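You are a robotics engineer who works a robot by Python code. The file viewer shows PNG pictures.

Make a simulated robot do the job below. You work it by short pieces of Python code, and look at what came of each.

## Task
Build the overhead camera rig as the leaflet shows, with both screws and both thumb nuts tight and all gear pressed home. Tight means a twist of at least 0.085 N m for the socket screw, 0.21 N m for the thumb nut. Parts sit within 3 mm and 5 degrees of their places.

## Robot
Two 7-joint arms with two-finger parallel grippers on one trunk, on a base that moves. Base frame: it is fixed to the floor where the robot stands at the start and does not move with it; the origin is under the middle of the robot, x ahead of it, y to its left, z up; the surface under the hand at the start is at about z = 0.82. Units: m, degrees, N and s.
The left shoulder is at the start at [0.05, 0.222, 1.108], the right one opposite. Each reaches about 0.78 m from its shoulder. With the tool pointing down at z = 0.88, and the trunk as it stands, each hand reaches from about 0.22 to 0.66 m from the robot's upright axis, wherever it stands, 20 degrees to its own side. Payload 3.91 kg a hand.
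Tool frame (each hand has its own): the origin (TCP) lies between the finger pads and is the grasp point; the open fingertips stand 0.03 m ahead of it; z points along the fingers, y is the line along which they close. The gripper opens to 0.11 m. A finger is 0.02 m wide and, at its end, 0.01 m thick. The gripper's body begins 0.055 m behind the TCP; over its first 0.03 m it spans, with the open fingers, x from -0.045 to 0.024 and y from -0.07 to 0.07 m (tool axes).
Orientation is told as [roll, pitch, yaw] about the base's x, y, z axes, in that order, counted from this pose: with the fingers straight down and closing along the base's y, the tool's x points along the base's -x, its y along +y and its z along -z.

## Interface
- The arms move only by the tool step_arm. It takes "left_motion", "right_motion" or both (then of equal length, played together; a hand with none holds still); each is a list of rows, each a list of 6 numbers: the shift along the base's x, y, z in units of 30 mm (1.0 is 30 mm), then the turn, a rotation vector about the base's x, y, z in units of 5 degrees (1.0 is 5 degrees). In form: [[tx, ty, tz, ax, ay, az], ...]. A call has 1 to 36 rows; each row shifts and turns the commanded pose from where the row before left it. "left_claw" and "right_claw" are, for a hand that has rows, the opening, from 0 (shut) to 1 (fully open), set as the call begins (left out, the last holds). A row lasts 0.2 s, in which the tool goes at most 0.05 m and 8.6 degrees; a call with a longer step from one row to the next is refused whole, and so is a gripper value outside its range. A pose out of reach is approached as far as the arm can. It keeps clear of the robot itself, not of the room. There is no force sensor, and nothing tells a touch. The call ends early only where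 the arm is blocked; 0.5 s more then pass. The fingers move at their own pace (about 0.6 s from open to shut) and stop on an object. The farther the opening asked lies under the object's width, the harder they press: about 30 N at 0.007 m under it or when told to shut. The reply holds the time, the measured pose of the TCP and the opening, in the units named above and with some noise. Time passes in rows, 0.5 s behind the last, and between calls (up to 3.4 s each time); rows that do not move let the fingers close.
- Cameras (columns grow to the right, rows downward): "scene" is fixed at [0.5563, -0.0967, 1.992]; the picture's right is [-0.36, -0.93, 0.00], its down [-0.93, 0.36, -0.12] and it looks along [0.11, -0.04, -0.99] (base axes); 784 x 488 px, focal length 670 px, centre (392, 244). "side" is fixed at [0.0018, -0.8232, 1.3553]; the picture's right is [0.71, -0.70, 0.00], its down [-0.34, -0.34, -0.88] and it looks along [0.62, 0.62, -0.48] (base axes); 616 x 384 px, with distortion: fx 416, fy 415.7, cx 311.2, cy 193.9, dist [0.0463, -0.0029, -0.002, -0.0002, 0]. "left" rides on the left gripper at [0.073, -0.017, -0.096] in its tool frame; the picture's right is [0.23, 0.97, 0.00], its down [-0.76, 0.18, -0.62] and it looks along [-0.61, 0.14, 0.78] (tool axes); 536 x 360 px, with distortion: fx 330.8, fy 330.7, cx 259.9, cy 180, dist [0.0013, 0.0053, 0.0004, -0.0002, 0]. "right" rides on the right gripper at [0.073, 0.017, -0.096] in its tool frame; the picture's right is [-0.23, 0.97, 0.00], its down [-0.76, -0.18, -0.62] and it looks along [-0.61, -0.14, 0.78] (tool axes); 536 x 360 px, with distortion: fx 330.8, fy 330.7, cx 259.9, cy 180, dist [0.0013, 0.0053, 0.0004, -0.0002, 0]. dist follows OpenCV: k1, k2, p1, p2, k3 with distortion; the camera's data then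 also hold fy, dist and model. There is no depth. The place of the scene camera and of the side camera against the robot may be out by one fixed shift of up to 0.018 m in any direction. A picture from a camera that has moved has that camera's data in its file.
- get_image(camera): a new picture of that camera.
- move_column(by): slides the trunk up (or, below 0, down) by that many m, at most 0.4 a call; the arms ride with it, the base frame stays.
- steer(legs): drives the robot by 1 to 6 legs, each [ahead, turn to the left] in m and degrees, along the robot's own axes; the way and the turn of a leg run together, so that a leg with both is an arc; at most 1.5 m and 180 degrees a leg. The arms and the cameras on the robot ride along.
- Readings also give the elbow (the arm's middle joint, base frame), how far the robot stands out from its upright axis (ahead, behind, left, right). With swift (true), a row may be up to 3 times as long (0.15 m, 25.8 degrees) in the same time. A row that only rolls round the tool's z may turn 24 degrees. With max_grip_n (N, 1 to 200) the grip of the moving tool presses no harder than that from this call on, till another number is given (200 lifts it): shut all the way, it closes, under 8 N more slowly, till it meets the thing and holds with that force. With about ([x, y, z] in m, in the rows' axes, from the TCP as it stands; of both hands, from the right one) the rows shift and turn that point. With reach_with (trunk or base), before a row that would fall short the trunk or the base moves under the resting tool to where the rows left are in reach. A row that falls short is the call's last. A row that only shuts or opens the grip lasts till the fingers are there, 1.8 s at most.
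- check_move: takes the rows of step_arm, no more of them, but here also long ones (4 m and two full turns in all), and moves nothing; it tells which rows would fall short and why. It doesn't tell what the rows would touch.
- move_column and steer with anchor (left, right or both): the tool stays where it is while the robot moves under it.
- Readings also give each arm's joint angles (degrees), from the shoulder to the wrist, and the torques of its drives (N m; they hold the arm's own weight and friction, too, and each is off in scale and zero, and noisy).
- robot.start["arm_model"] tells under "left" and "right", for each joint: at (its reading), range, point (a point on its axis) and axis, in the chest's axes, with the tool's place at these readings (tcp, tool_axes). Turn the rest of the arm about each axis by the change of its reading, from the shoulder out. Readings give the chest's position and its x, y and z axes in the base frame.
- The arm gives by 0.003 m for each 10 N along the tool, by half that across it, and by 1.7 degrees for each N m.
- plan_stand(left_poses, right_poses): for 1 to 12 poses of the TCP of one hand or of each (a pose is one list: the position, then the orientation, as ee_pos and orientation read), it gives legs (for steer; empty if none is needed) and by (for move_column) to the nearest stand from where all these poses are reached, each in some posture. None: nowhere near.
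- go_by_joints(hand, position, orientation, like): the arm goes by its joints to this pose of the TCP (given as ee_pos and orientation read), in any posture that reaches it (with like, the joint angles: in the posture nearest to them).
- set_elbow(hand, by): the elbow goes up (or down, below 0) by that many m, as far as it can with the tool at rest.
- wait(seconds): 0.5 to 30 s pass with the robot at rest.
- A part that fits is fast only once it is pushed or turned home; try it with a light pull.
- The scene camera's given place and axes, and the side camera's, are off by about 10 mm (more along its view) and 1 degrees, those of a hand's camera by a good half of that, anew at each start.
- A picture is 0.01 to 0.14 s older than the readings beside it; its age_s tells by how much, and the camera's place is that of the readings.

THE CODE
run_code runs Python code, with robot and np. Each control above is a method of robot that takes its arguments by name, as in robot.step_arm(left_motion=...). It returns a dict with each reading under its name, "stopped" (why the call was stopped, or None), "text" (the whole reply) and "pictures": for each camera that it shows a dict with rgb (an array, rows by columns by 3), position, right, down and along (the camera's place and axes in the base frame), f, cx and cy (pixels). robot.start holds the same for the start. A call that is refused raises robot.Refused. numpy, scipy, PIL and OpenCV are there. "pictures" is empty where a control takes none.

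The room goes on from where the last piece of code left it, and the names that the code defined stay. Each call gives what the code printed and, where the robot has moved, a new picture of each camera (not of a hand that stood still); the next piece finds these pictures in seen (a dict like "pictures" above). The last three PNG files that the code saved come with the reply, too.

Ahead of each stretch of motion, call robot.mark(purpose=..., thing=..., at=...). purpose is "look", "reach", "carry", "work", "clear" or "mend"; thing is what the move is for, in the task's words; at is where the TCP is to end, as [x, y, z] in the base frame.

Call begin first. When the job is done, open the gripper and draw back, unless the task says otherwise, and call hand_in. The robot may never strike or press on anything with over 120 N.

Request:
begin()

```text
The code runs in /workdir/runs/start0.
t: 0.0
left_ee_pos: [0.3045, 0.1559, 1.16]
left_orientation: [0.0, 0.1, 0.0]
left_opening: 0.11
left_joint angles: [116.3, 41.9, -69.1, 112.7, 126.1, -114.9, 82.9]
left_joint torques: [8.99, -1.62, 4.49, -3.7, -0.09, 0.02, -0.01]
left_elbow: [0.2569, 0.4057, 1.2183]
right_ee_pos: [0.3874, -0.1138, 1.1662]
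right_orientation: [0.0, 0.0, 0.1]
right_opening: 0.11
right_joint angles: [115.9, 30.0, -75.7, 93.0, -63.9, 114.4, -108.3]
right_joint torques: [10.73, 0.34, 6.06, -1.73, 0.19, -0.07, -0.06]
right_elbow: [0.289, -0.3546, 1.2308]
trunk travel left (down, up): [-0.35, 0.132]
robot x, y, heading: [0.0015, 0.0024, 0.2]
stands out: [0.432, 0.293, 0.474, 0.421]
chest position: [0.0003, -0.0002, 1.1081]
chest axes: [[1.0, 0.0, 0.0], [0.0, 1.0, 0.0], [0.0, 0.0, 1.0]]
at 0 s; pictures: scene, right, left, side
```

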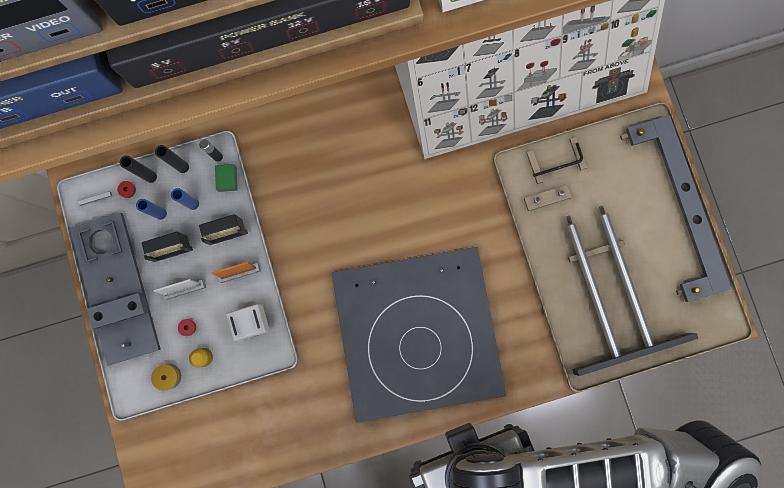

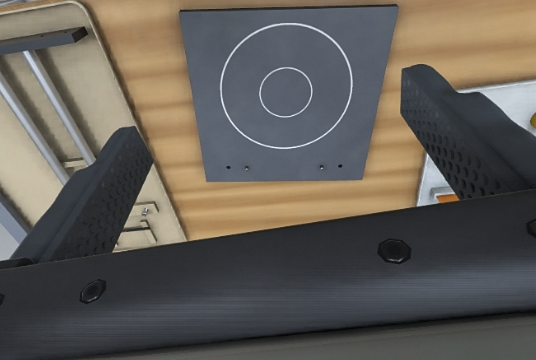

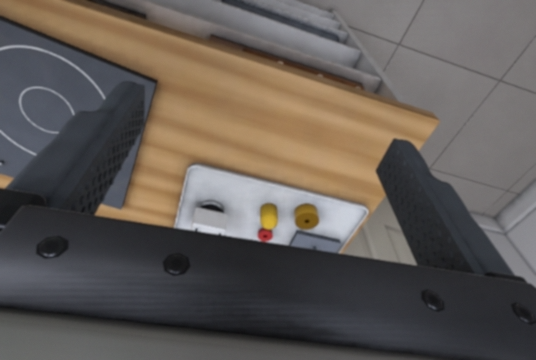

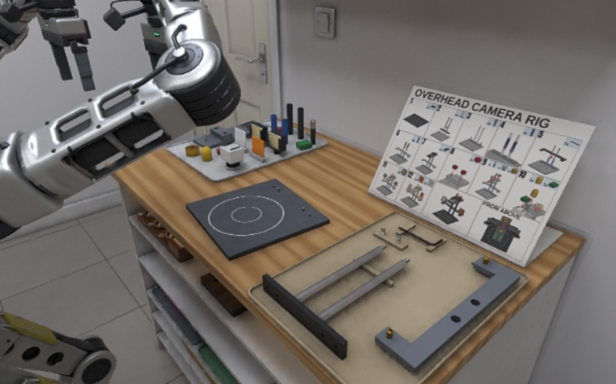

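```python
from PIL import Image
import cv2, os
print(robot.start.keys())
P=robot.start['pictures']
for k,v in P.items():
    print(k,{a:(b if a!='rgb' else b.shape) for a,b in v.items()})
def crop(img,box,s,name):
    im=Image.fromarray(img).crop(box)
    im=im.resize((int(im.width*s),int(im.height*s)),Image.LANCZOS); im.save(name)
crop(P['side']['rgb'],(360,75,610,275),5,'a.png')
crop(P['scene']['rgb'],(385,0,685,170),5,'b.png')
crop(P['scene']['rgb'],(40,120,320,430),4,'c.png')
print(robot.start['arm_model'])
print([a for a in dir(robot) if not a.startswith('_')])
```

```text
dict_keys(['stopped', 'text', 't', 'left_ee_pos', 'left_orientation', 'left_opening', 'left_joint angles', 'left_joint torques', 'left_elbow', 'right_ee_pos', 'right_orientation', 'right_opening', 'right_joint angles', 'right_joint torques', 'right_elbow', 'trunk travel left (down, up)', 'robot x, y, heading', 'stands out', 'chest position', 'chest axes', 'pictures', 'arm_model'])
scene {'position': array([ 0.5563, -0.0967,  1.992 ]), 'right': array([-0.3593, -0.9332,  0.    ]), 'down': array([-0.9269,  0.3569, -0.1161]), 'along': array([ 0.1084, -0.0417, -0.9932]), 'f': 670.4, 'cx': 392.0, 'cy': 244.0, 'age_s': 0.117, 'rgb': (488, 784, 3)}
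right {'position': array([ 0.3147, -0.0977,  1.2608]), 'right': array([ 0.2256,  0.9743, -0.    ]), 'down': array([ 0.7617, -0.1763,  0.6235]), 'along': array([ 0.6075, -0.1407, -0.7818]), 'f': 330.8, 'cx': 259.9, 'cy': 180.0, 'fy': 330.7, 'dist': array([ 0.0013,  0.0053,  0.0004, -0.0002,  0.    ]), 'model': 'radial', 'age_s': 0.025, 'rgb': (360, 536, 3)}
left {'position': array([0.2315, 0.1394, 1.2566]), 'right': array([-2.286e-01,  9.735e-01, -5.000e-04]), 'down': array([0.7612, 0.1791, 0.6233]), 'along': array([ 0.6069,  0.1421, -0.782 ]), 'f': 330.8, 'cx': 259.9, 'cy': 180.0, 'fy': 330.7, 'dist': array([ 0.0013,  0.0053,  0.0004, -0.0002,  0.    ]), 'model': 'radial', 'age_s': 0.025, 'rgb': (360, 536, 3)}
side {'position': array([ 0.0018, -0.8232,  1.3553]), 'right': array([ 0.7093, -0.7049,  0.    ]), 'down': array([-0.3411, -0.3432, -0.8751]), 'along': array([ 0.6169,  0.6207, -0.4839]), 'f': 416.0, 'cx': 311.2, 'cy': 193.9, 'fy': 415.7, 'dist': array([ 0.0463, -0.0029, -0.002 , -0.0002,  0.    ]), 'model': 'radial', 'age_s': 0.102, 'rgb': (384, 616, 3)}
{'left': {'at': [116.28, 41.87, -69.13, 112.75, 126.11, -114.94, 82.91], 'range': [[-66.0, 170.0], [-23.0, 147.0], [-147.0, 147.0], [2.0, 144.0], [-164.0, 164.0], [-115.0, 115.0], [-172.0, 172.0]], 'point': [[0.05, 0.1578, 0.0], [0.05, 0.2222, 0.0], [0.1096, 0.2818, 0.0294], [0.2567, 0.407, 0.11], [0.2825, 0.331, 0.1596], [0.3044, 0.1548, 0.2422], [0.3044, 0.1548, 0.1872]], 'axis': [[0.0, -1.0, 0.0], [-0.4428, 0.0, 0.8966], [-0.6676, -0.6675, -0.3297], [0.627, -0.2652, -0.7325], [-0.1121, 0.8998, -0.4217], [-0.9923, -0.1236, 0.0], [0.0, 0.0001, 1.0]], 'slides': [False, False, False, False, False, False, False], 'tcp': [0.3044, 0.1547, 0.0522], 'tool_axes': [[-1.0, -0.0002, 0.0], [-0.0002, 1.0, -0.0001], [0.0, -0.0001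, -1.0]]}, 'right': {'at': [115.88, 29.96, -75.7, 92.97, -63.92, 114.41, -108.35], 'range': [[-66.0, 170.0], [-23.0, 147.0], [-147.0, 147.0], [2.0, 144.0], [-164.0, 164.0], [-115.0, 115.0], [-172.0, 172.0]], 'point': [[0.05, -0.1578, 0.0], [0.05, -0.2222, 0.0], [0.1196, -0.2668, 0.0338], [0.2885, -0.354, 0.1212], [0.3309, -0.2835, 0.1673], [0.387, -0.1142, 0.2482], [0.387, -0.1142, 0.1932]], 'axis': [[0.0, -1.0, 0.0], [0.4365, 0.0, -0.8997], [0.7795, -0.4993, 0.3782], [-0.534, -0.2141, 0.818], [0.2866, 0.8643, 0.4133], [-0.9492, 0.3147, 0.0001], [-0.0001, 0.0, -1.0]], 'slides': [False, False, False, False, False, False, False], 'tcp': [0.387, -0.1142, 0.0582], 'tool_axes': [[-1.0, -0.0001, 0.0001], [-0.0001, 1.0, 0.0], [-0.0001, 0.0, -1.0]]}}
['Refused', 'start']
at 0 s; pictures: a.png, b.png, c.png
```

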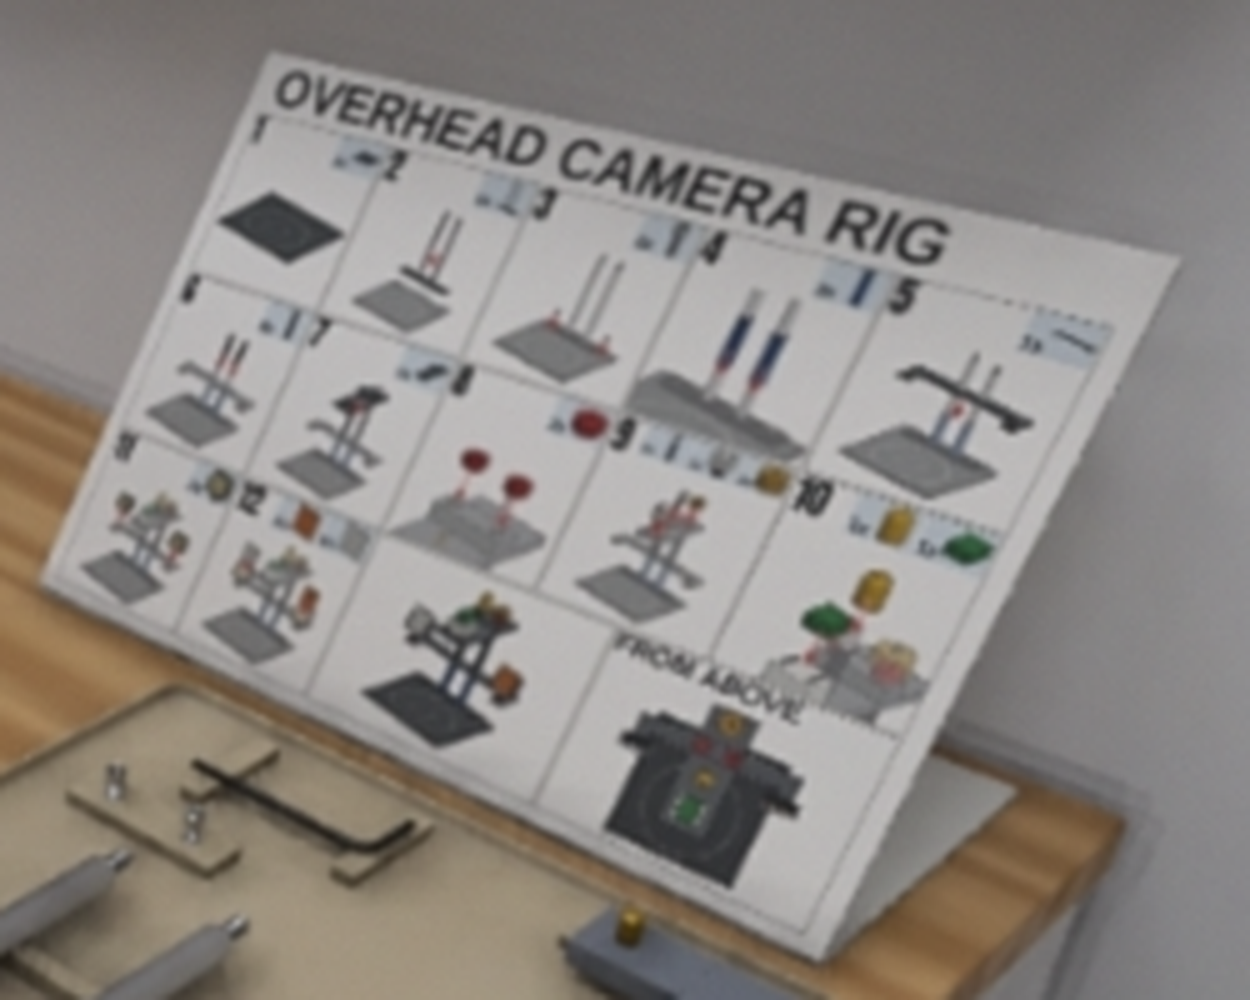

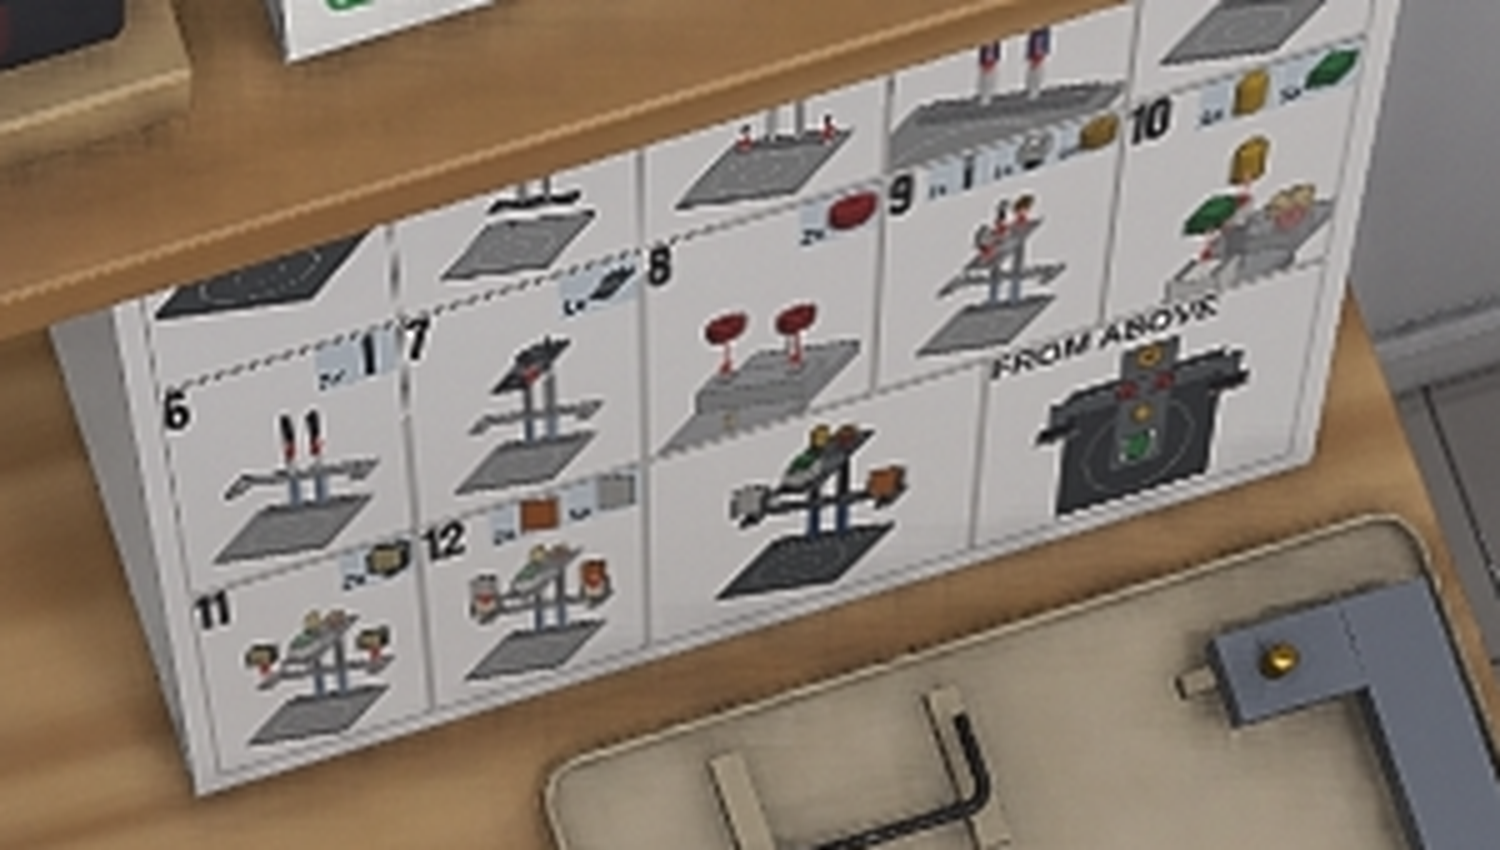

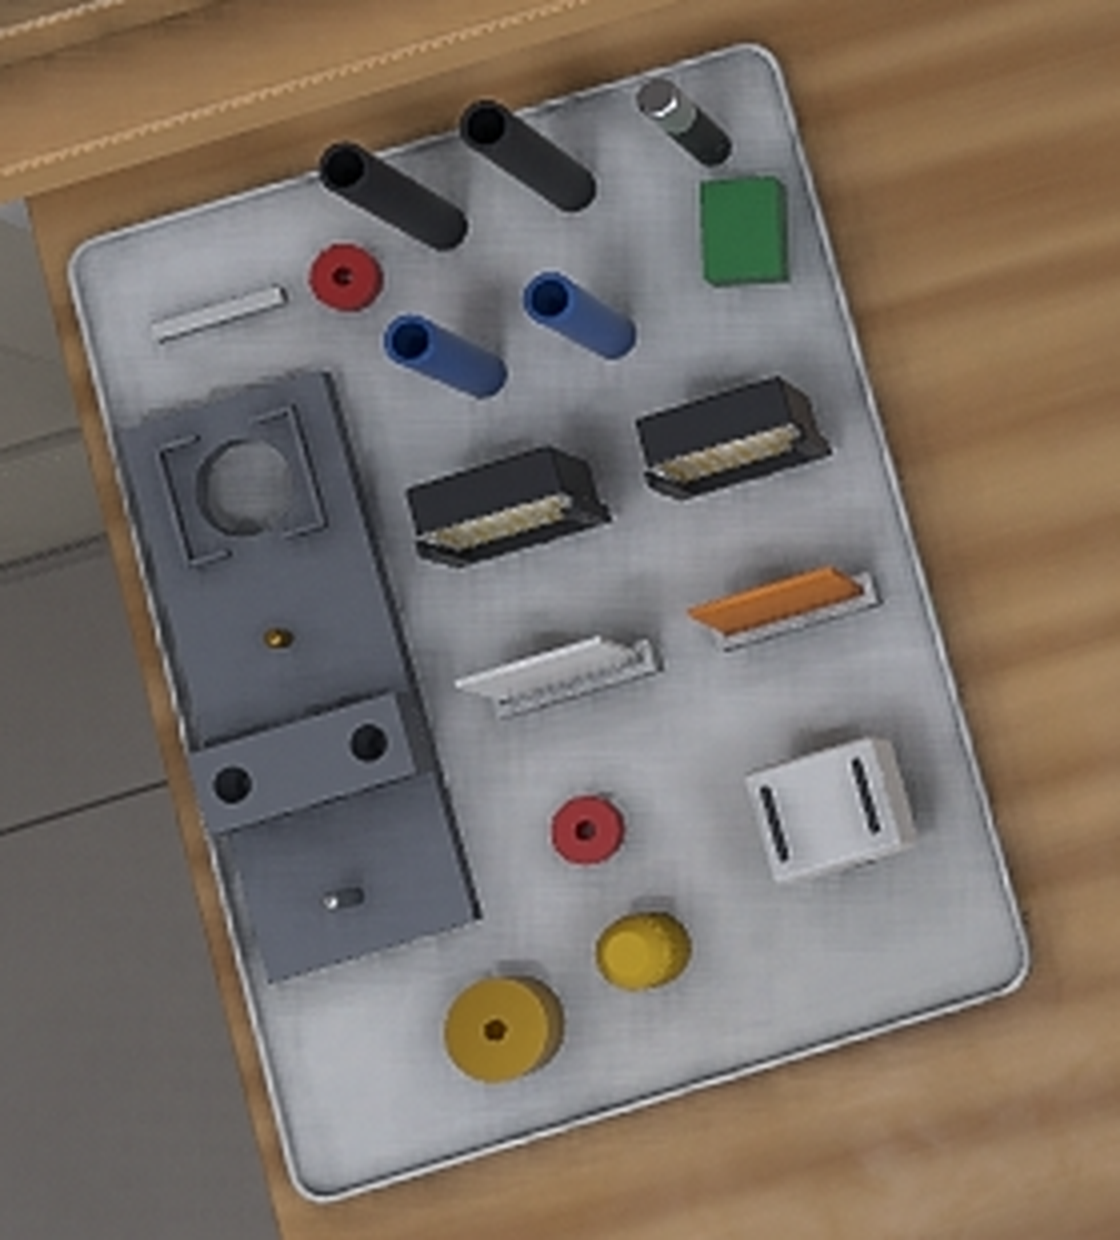

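```python
import time
t0=time.time()
r=robot.get_image(camera='scene')
print(r.keys(), r['text'])
def avg(cam,n=8):
    ims=[]
    for i in range(n):
        r=robot.get_image(camera=cam); p=r['pictures'][cam]; ims.append(p['rgb'].astype(np.float32))
    q=dict(p); q['rgb']=np.clip(np.mean(ims,0)+.5,0,255).astype(np.uint8); q['fl']=np.mean(ims,0)
    return q
S0=avg('scene',12); D0=avg('side',12)
print(time.time()-t0)
crop(S0['rgb'],(480,90,770,400),4,'a.png')
crop(S0['rgb'],(320,230,520,430),5,'b.png')
crop(D0['rgb'],(150,90,340,200),8,'c.png')
```

```text
dict_keys(['stopped', 'text', 'taken', 'pictures']) taken
18.66771173477173
at 0 s; pictures: a.png, b.png, c.png
```

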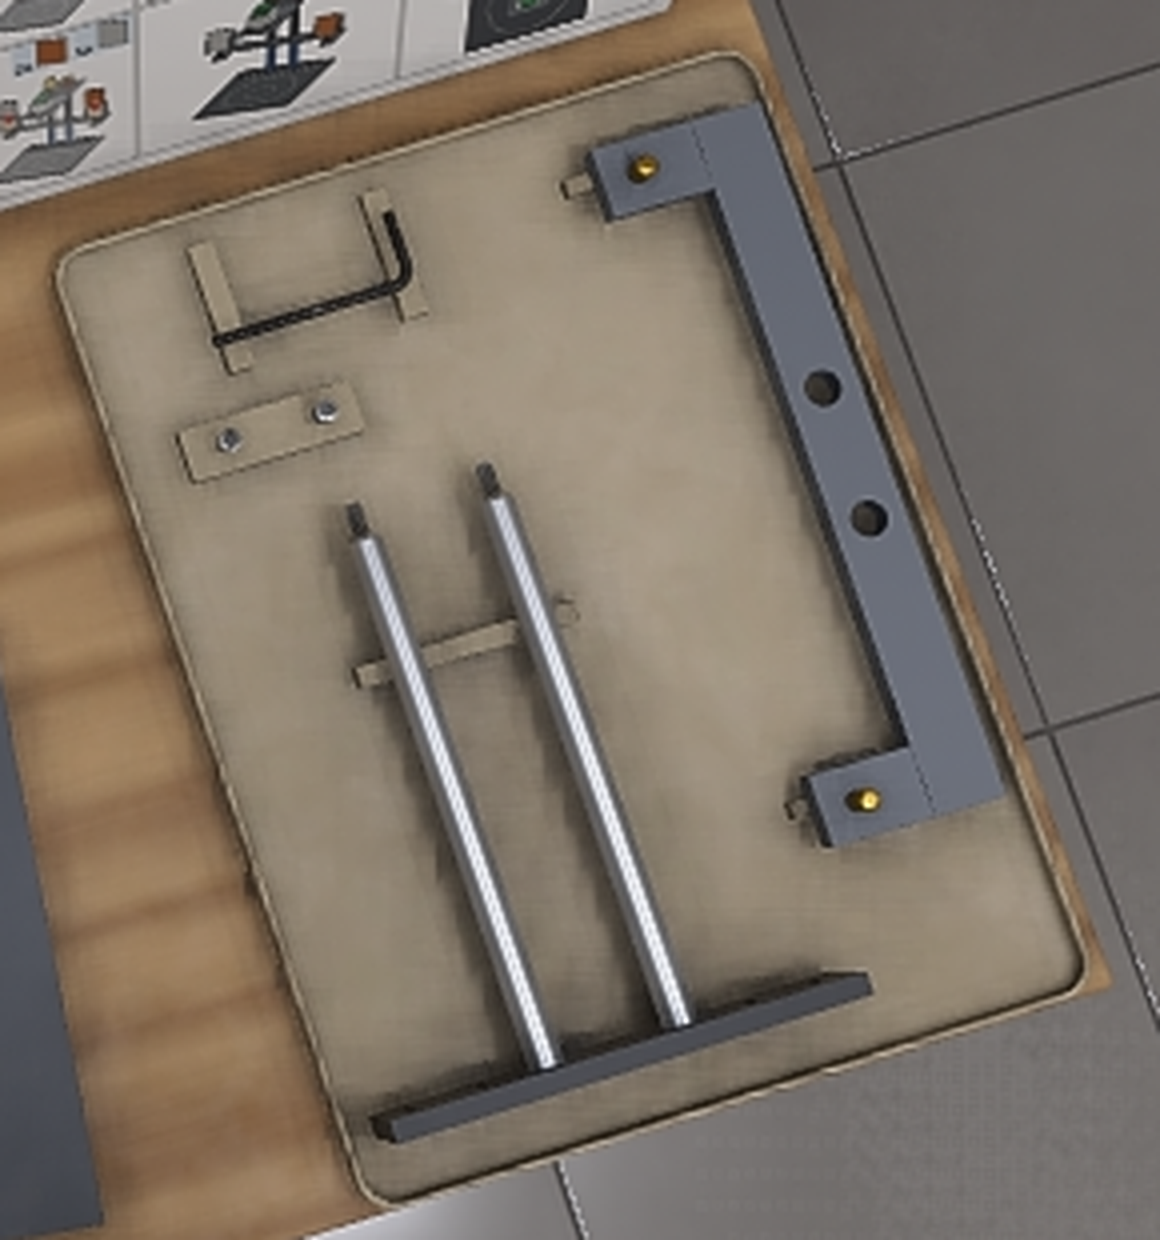

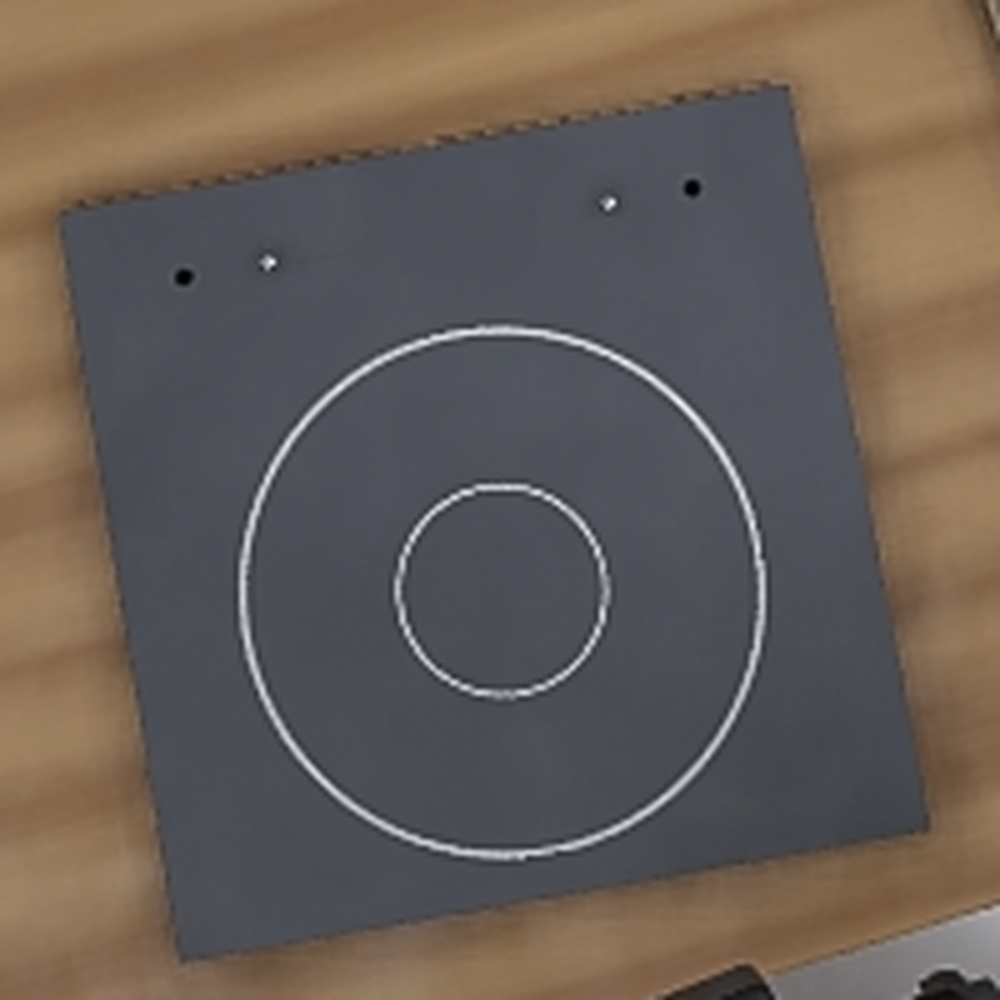

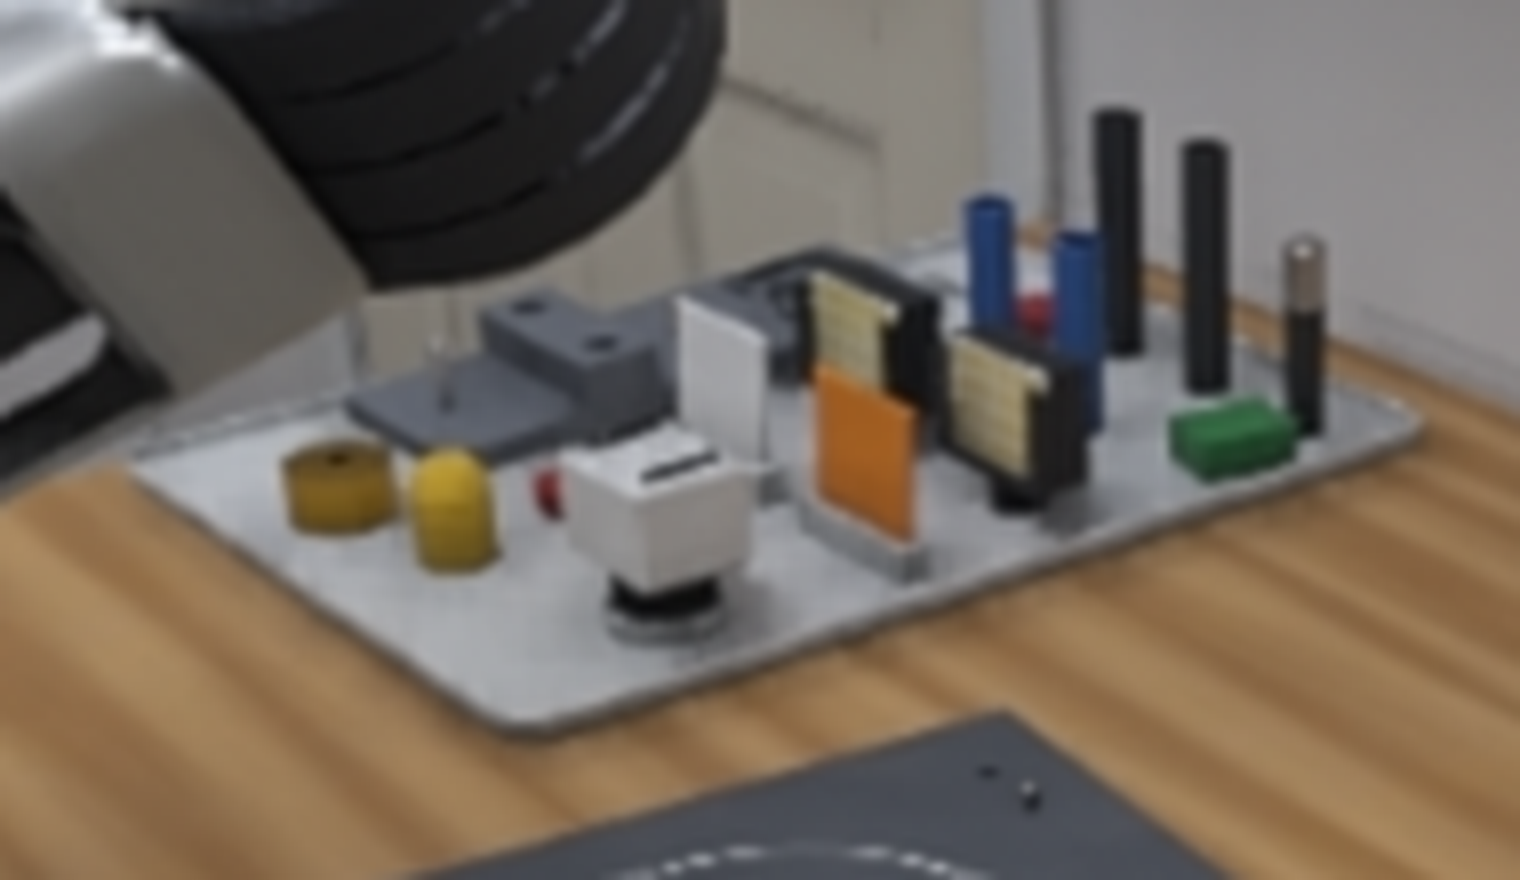

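```python
# rectify leaflet from side
src=np.float32([[360+270/5,75+52/5],[360+1182/5,75+258/5],[360+822/5,75+960/5],[360+40/5,75+580/5]])
W,H=1680,1188
M=cv2.getPerspectiveTransform(src-0.4,np.float32([[0,0],[W,0],[W,H],[0,H]]))
def sharp(im,s=1.0,a=1.0):
    im=im.astype(np.float32); b=cv2.GaussianBlur(im,(0,0),s); return np.clip(im+a*(im-b),0,255)
im=cv2.warpPerspective(sharp(D0['fl'],1.0,1.3),M,(W,H),flags=cv2.INTER_CUBIC)
Image.fromarray(np.clip(im*1.2,0,255).astype(np.uint8)).save('a.png')
crop(D0['rgb'],(240,200,540,384),5,'b.png')
crop(S0['rgb'],(410,0,670,160),6,'c.png')
```

```text
at 0 s; pictures: a.png, b.png, c.png
```

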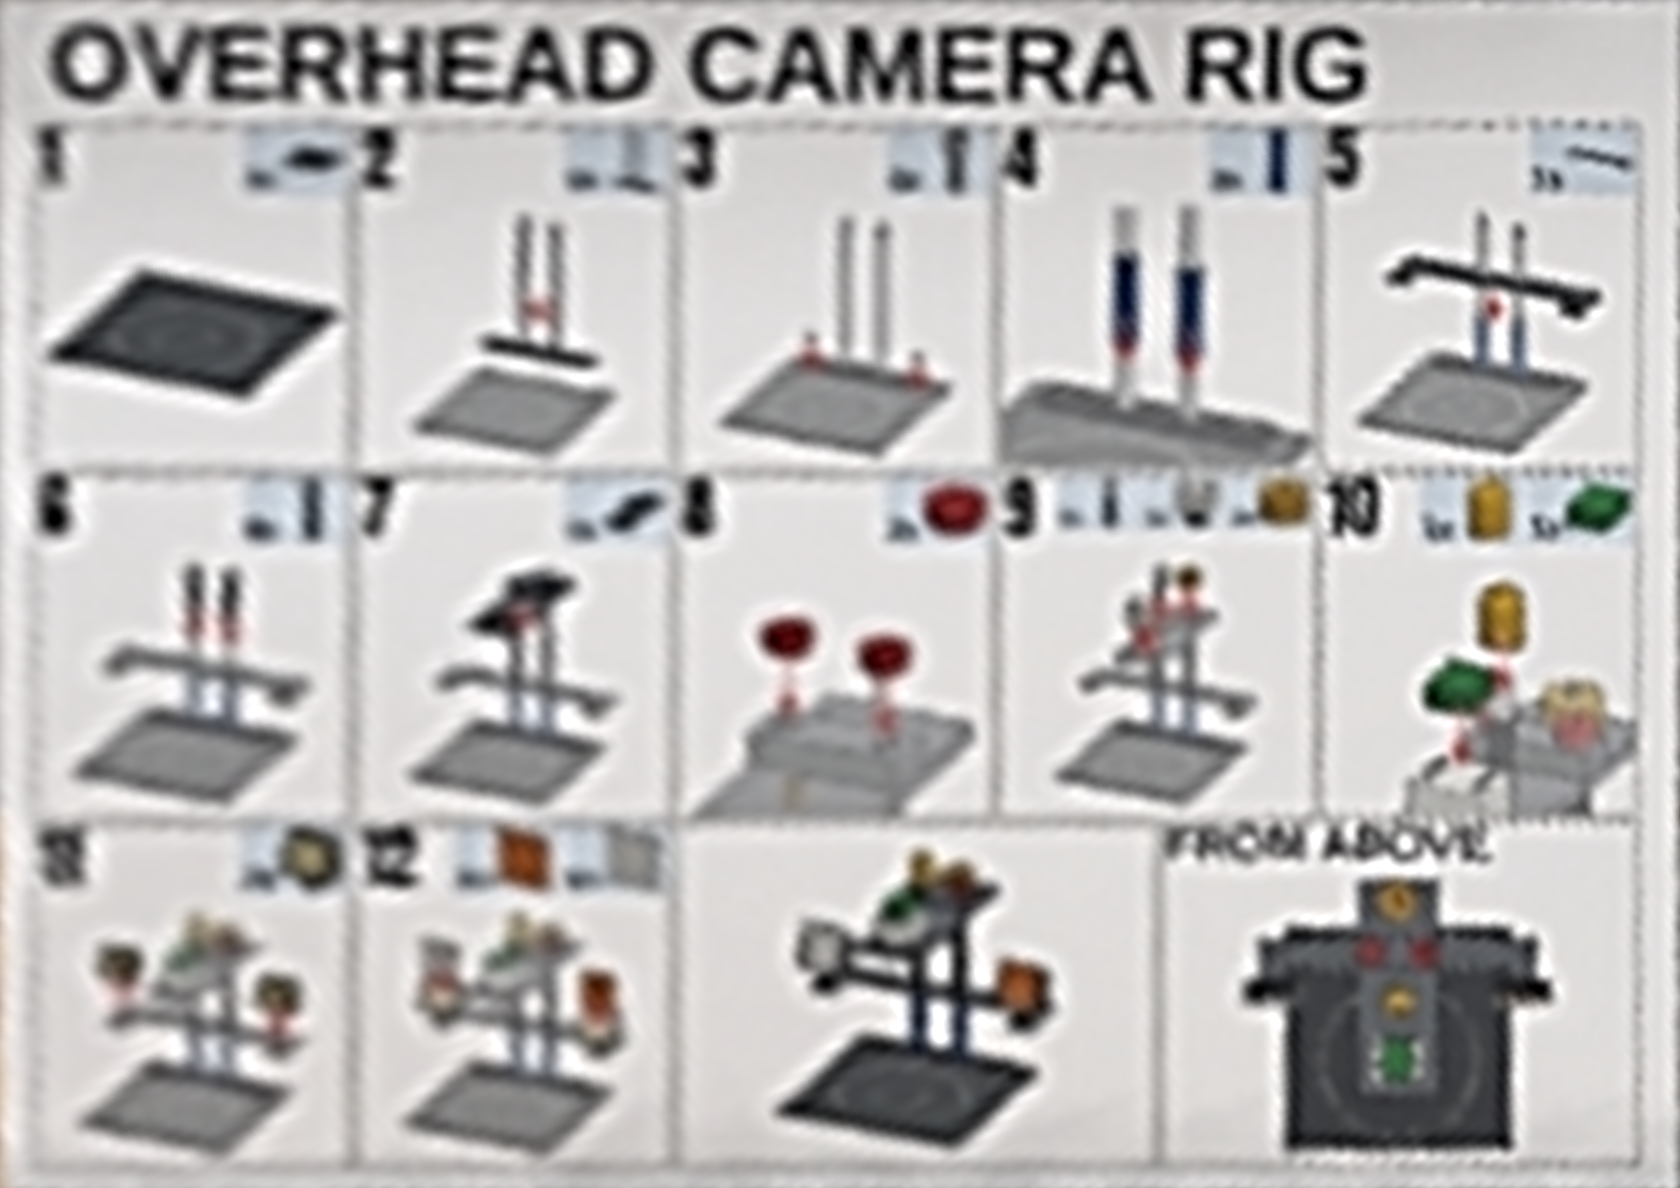

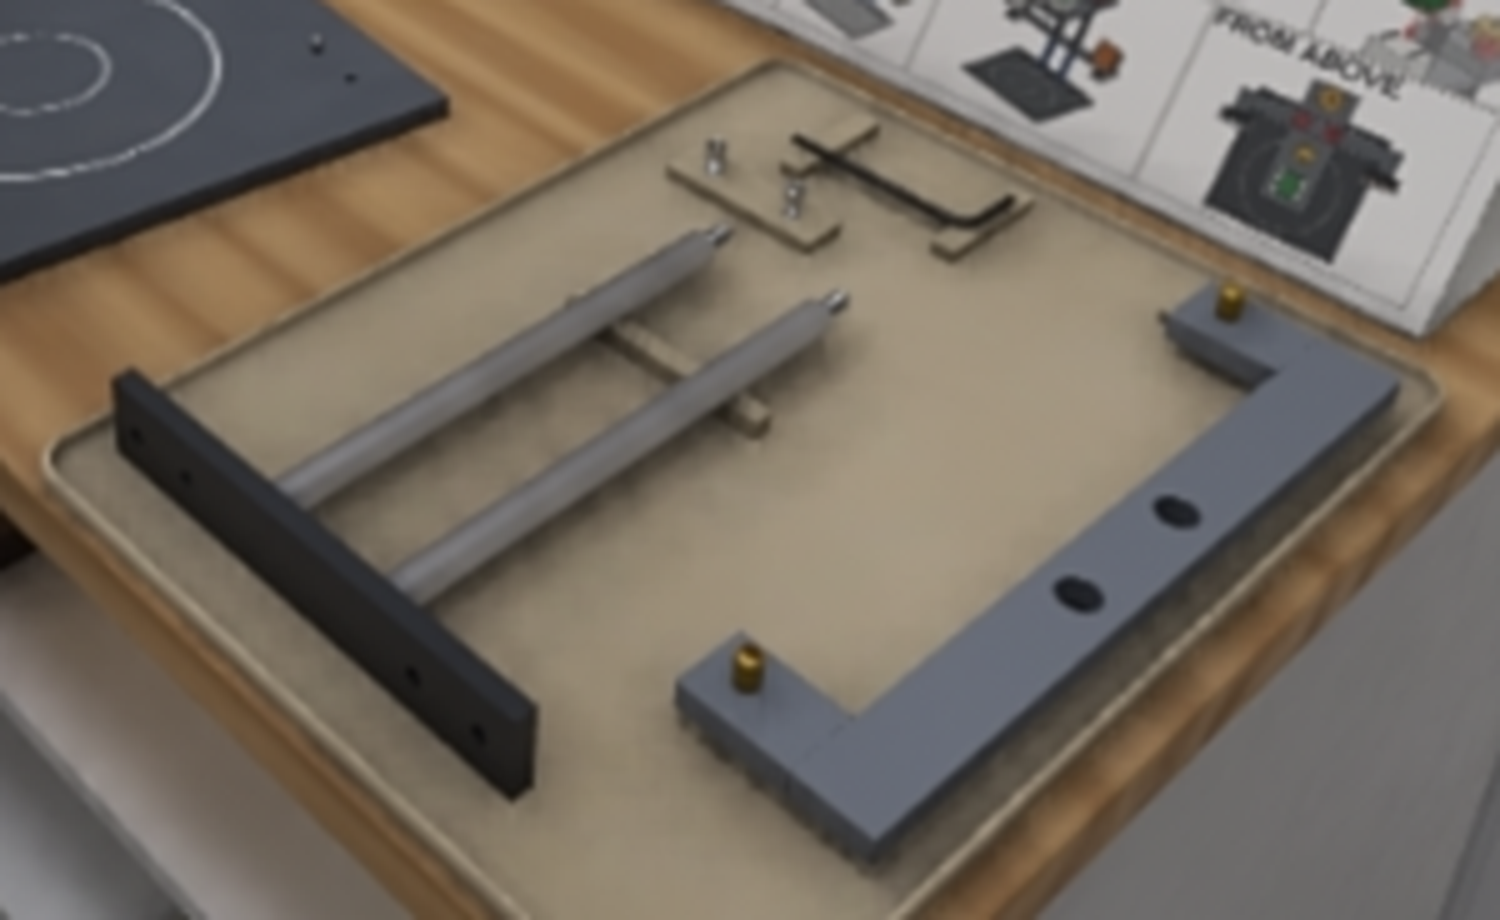

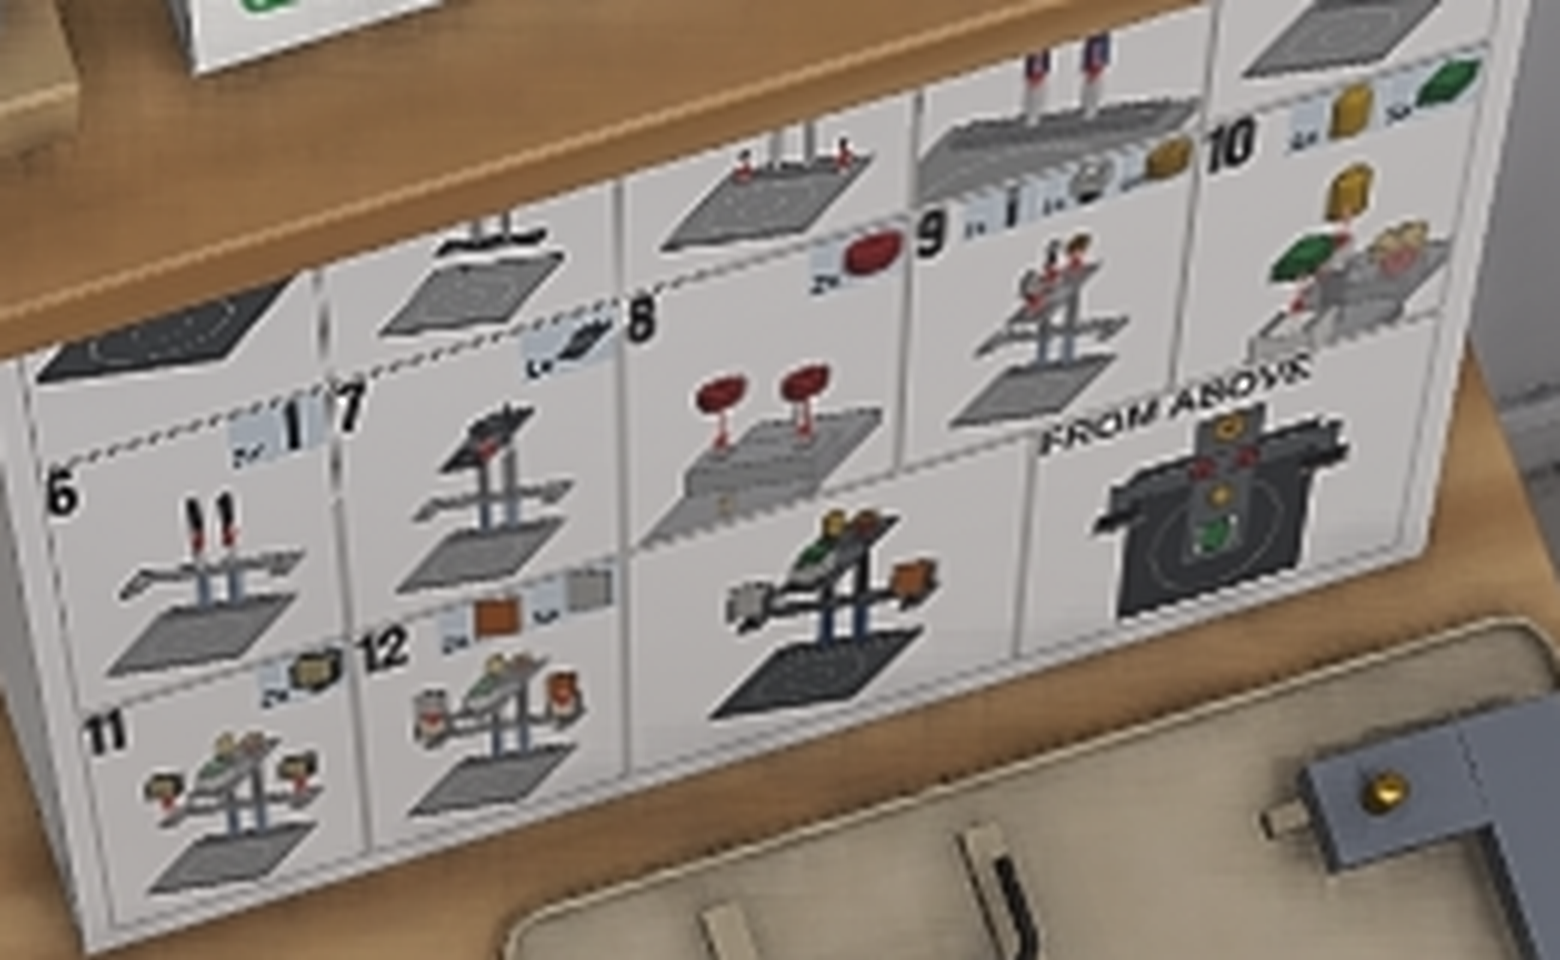

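```python
from scipy.spatial.transform import Rotation as Rot
from scipy.optimize import least_squares
np.set_printoptions(precision=4,suppress=True,linewidth=160)
def camR(c):
    R=np.array([c['right'],c['down'],c['along']],float).T
    u,s,vt=np.linalg.svd(R); return u@vt
def camK(c): return np.array([[c['f'],0,c['cx']],[0,c.get('fy',c['f']),c['cy']],[0,0,1.]])
def proj(c,X):
    X=np.atleast_2d(np.array(X,float)); p=(X-c['position'])@camR(c)
    x=p[:,0]/p[:,2]; y=p[:,1]/p[:,2]
    if 'dist' in c:
        k1,k2,p1,p2,k3=c['dist']; r2=x*x+y*y; d=1+k1*r2+k2*r2*r2+k3*r2**3
        x,y=x*d+2*p1*x*y+p2*(r2+2*x*x), y*d+p1*(r2+2*y*y)+2*p2*x*y
    return np.stack([x*c['f']+c['cx'],y*c.get('fy',c['f'])+c['cy']],1)
def ray(c,uv):
    uv=np.array(uv,float).reshape(-1,1,2)
    n=cv2.undistortPoints(uv,camK(c),np.array(c.get('dist',np.zeros(5)),float)).reshape(-1,2)
    d=np.c_[n,np.ones(len(n))]@camR(c).T
    return d/np.linalg.norm(d,axis=1,keepdims=True)
def onz(c,uv,z):
    d=ray(c,uv); t=(z-c['position'][2])/d[:,2]; r=c['position']+d*t[:,None]
    return r[0] if len(r)==1 else r
def tri(obs):
    A=np.zeros((3,3));b=np.zeros(3)
    for c,uv in obs:
        d=ray(c,uv)[0]; M=np.eye(3)-np.outer(d,d); A+=M; b+=M@c['position']
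    X=np.linalg.solve(A,b)
    return X,[np.round(proj(c,X)[0]-uv,1) for c,uv in obs]
from PIL import ImageDraw
def zoom(c,box,s,name,pts=None,grid=10,gain=1.0,lines=None,gamma=1.0):
    # coordinates: pixel index (centre of pixel i is i)
    x0,y0,x1,y1=[int(v) for v in box]
    a=c['fl'] if 'fl' in c else c['rgb'].astype(np.float32)
    a=np.clip(255*(np.clip(a*gain,0,255)/255)**gamma,0,255).astype(np.uint8)
    im=Image.fromarray(a).crop((x0,y0,x1,y1)); im=im.resize((int((x1-x0)*s),int((y1-y0)*s)),Image.BICUBIC)
    d=ImageDraw.Draw(im)
    f=lambda u,v:((u+.5-x0)*s,(v+.5-y0)*s)
    if grid:
        for u in range((x0//grid+1)*grid,x1,grid):
            X,_=f(u,0); d.line([(X,0),(X,8)],fill=(255,255,0)); d.text((X+2,8),str(u),fill=(255,255,0))
            for v in range((y0//grid+1)*grid,y1,grid):
                X,Y=f(u,v); d.point([(X,Y),(X+1,Y),(X-1,Y),(X,Y+1),(X,Y-1)],fill=(0,255,255))
        for v in range((y0//grid+1)*grid,y1,grid):
            _,Y=f(0,v); d.line([(0,Y),(8,Y)],fill=(255,255,0)); d.text((10,Y-5),str(v),fill=(255,255,0))
    if pts is not None:
        for u,v in np.array(pts).reshape(-1,2):
            X,Y=f(u,v); d.line([(X-4,Y),(X+4,Y)],fill=(255,0,255)); d.line([(X,Y-4),(X,Y+4)],fill=(255,0,255))
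    if lines is not None:
        for L in lines:
            d.line([f(u,v) for u,v in L],fill=(0,255,0))
    if name: im.save(name)
    return im
R0=avg('right',8); L0=avg('left',8)
print(R0['position'],R0['along'],L0['position'])
zoom(R0,(0,0,536,260),3,'a.png',grid=20)
zoom(D0,(175,170,345,270),9,'b.png')
zoom(L0,(0,0,440,270),3.5,'c.png',grid=20)
```

```text
[ 0.3147 -0.0977  1.2608] [ 0.6075 -0.1407 -0.7818] [0.2315 0.1394 1.2566]
at 0 s; pictures: a.png, b.png, c.png
```

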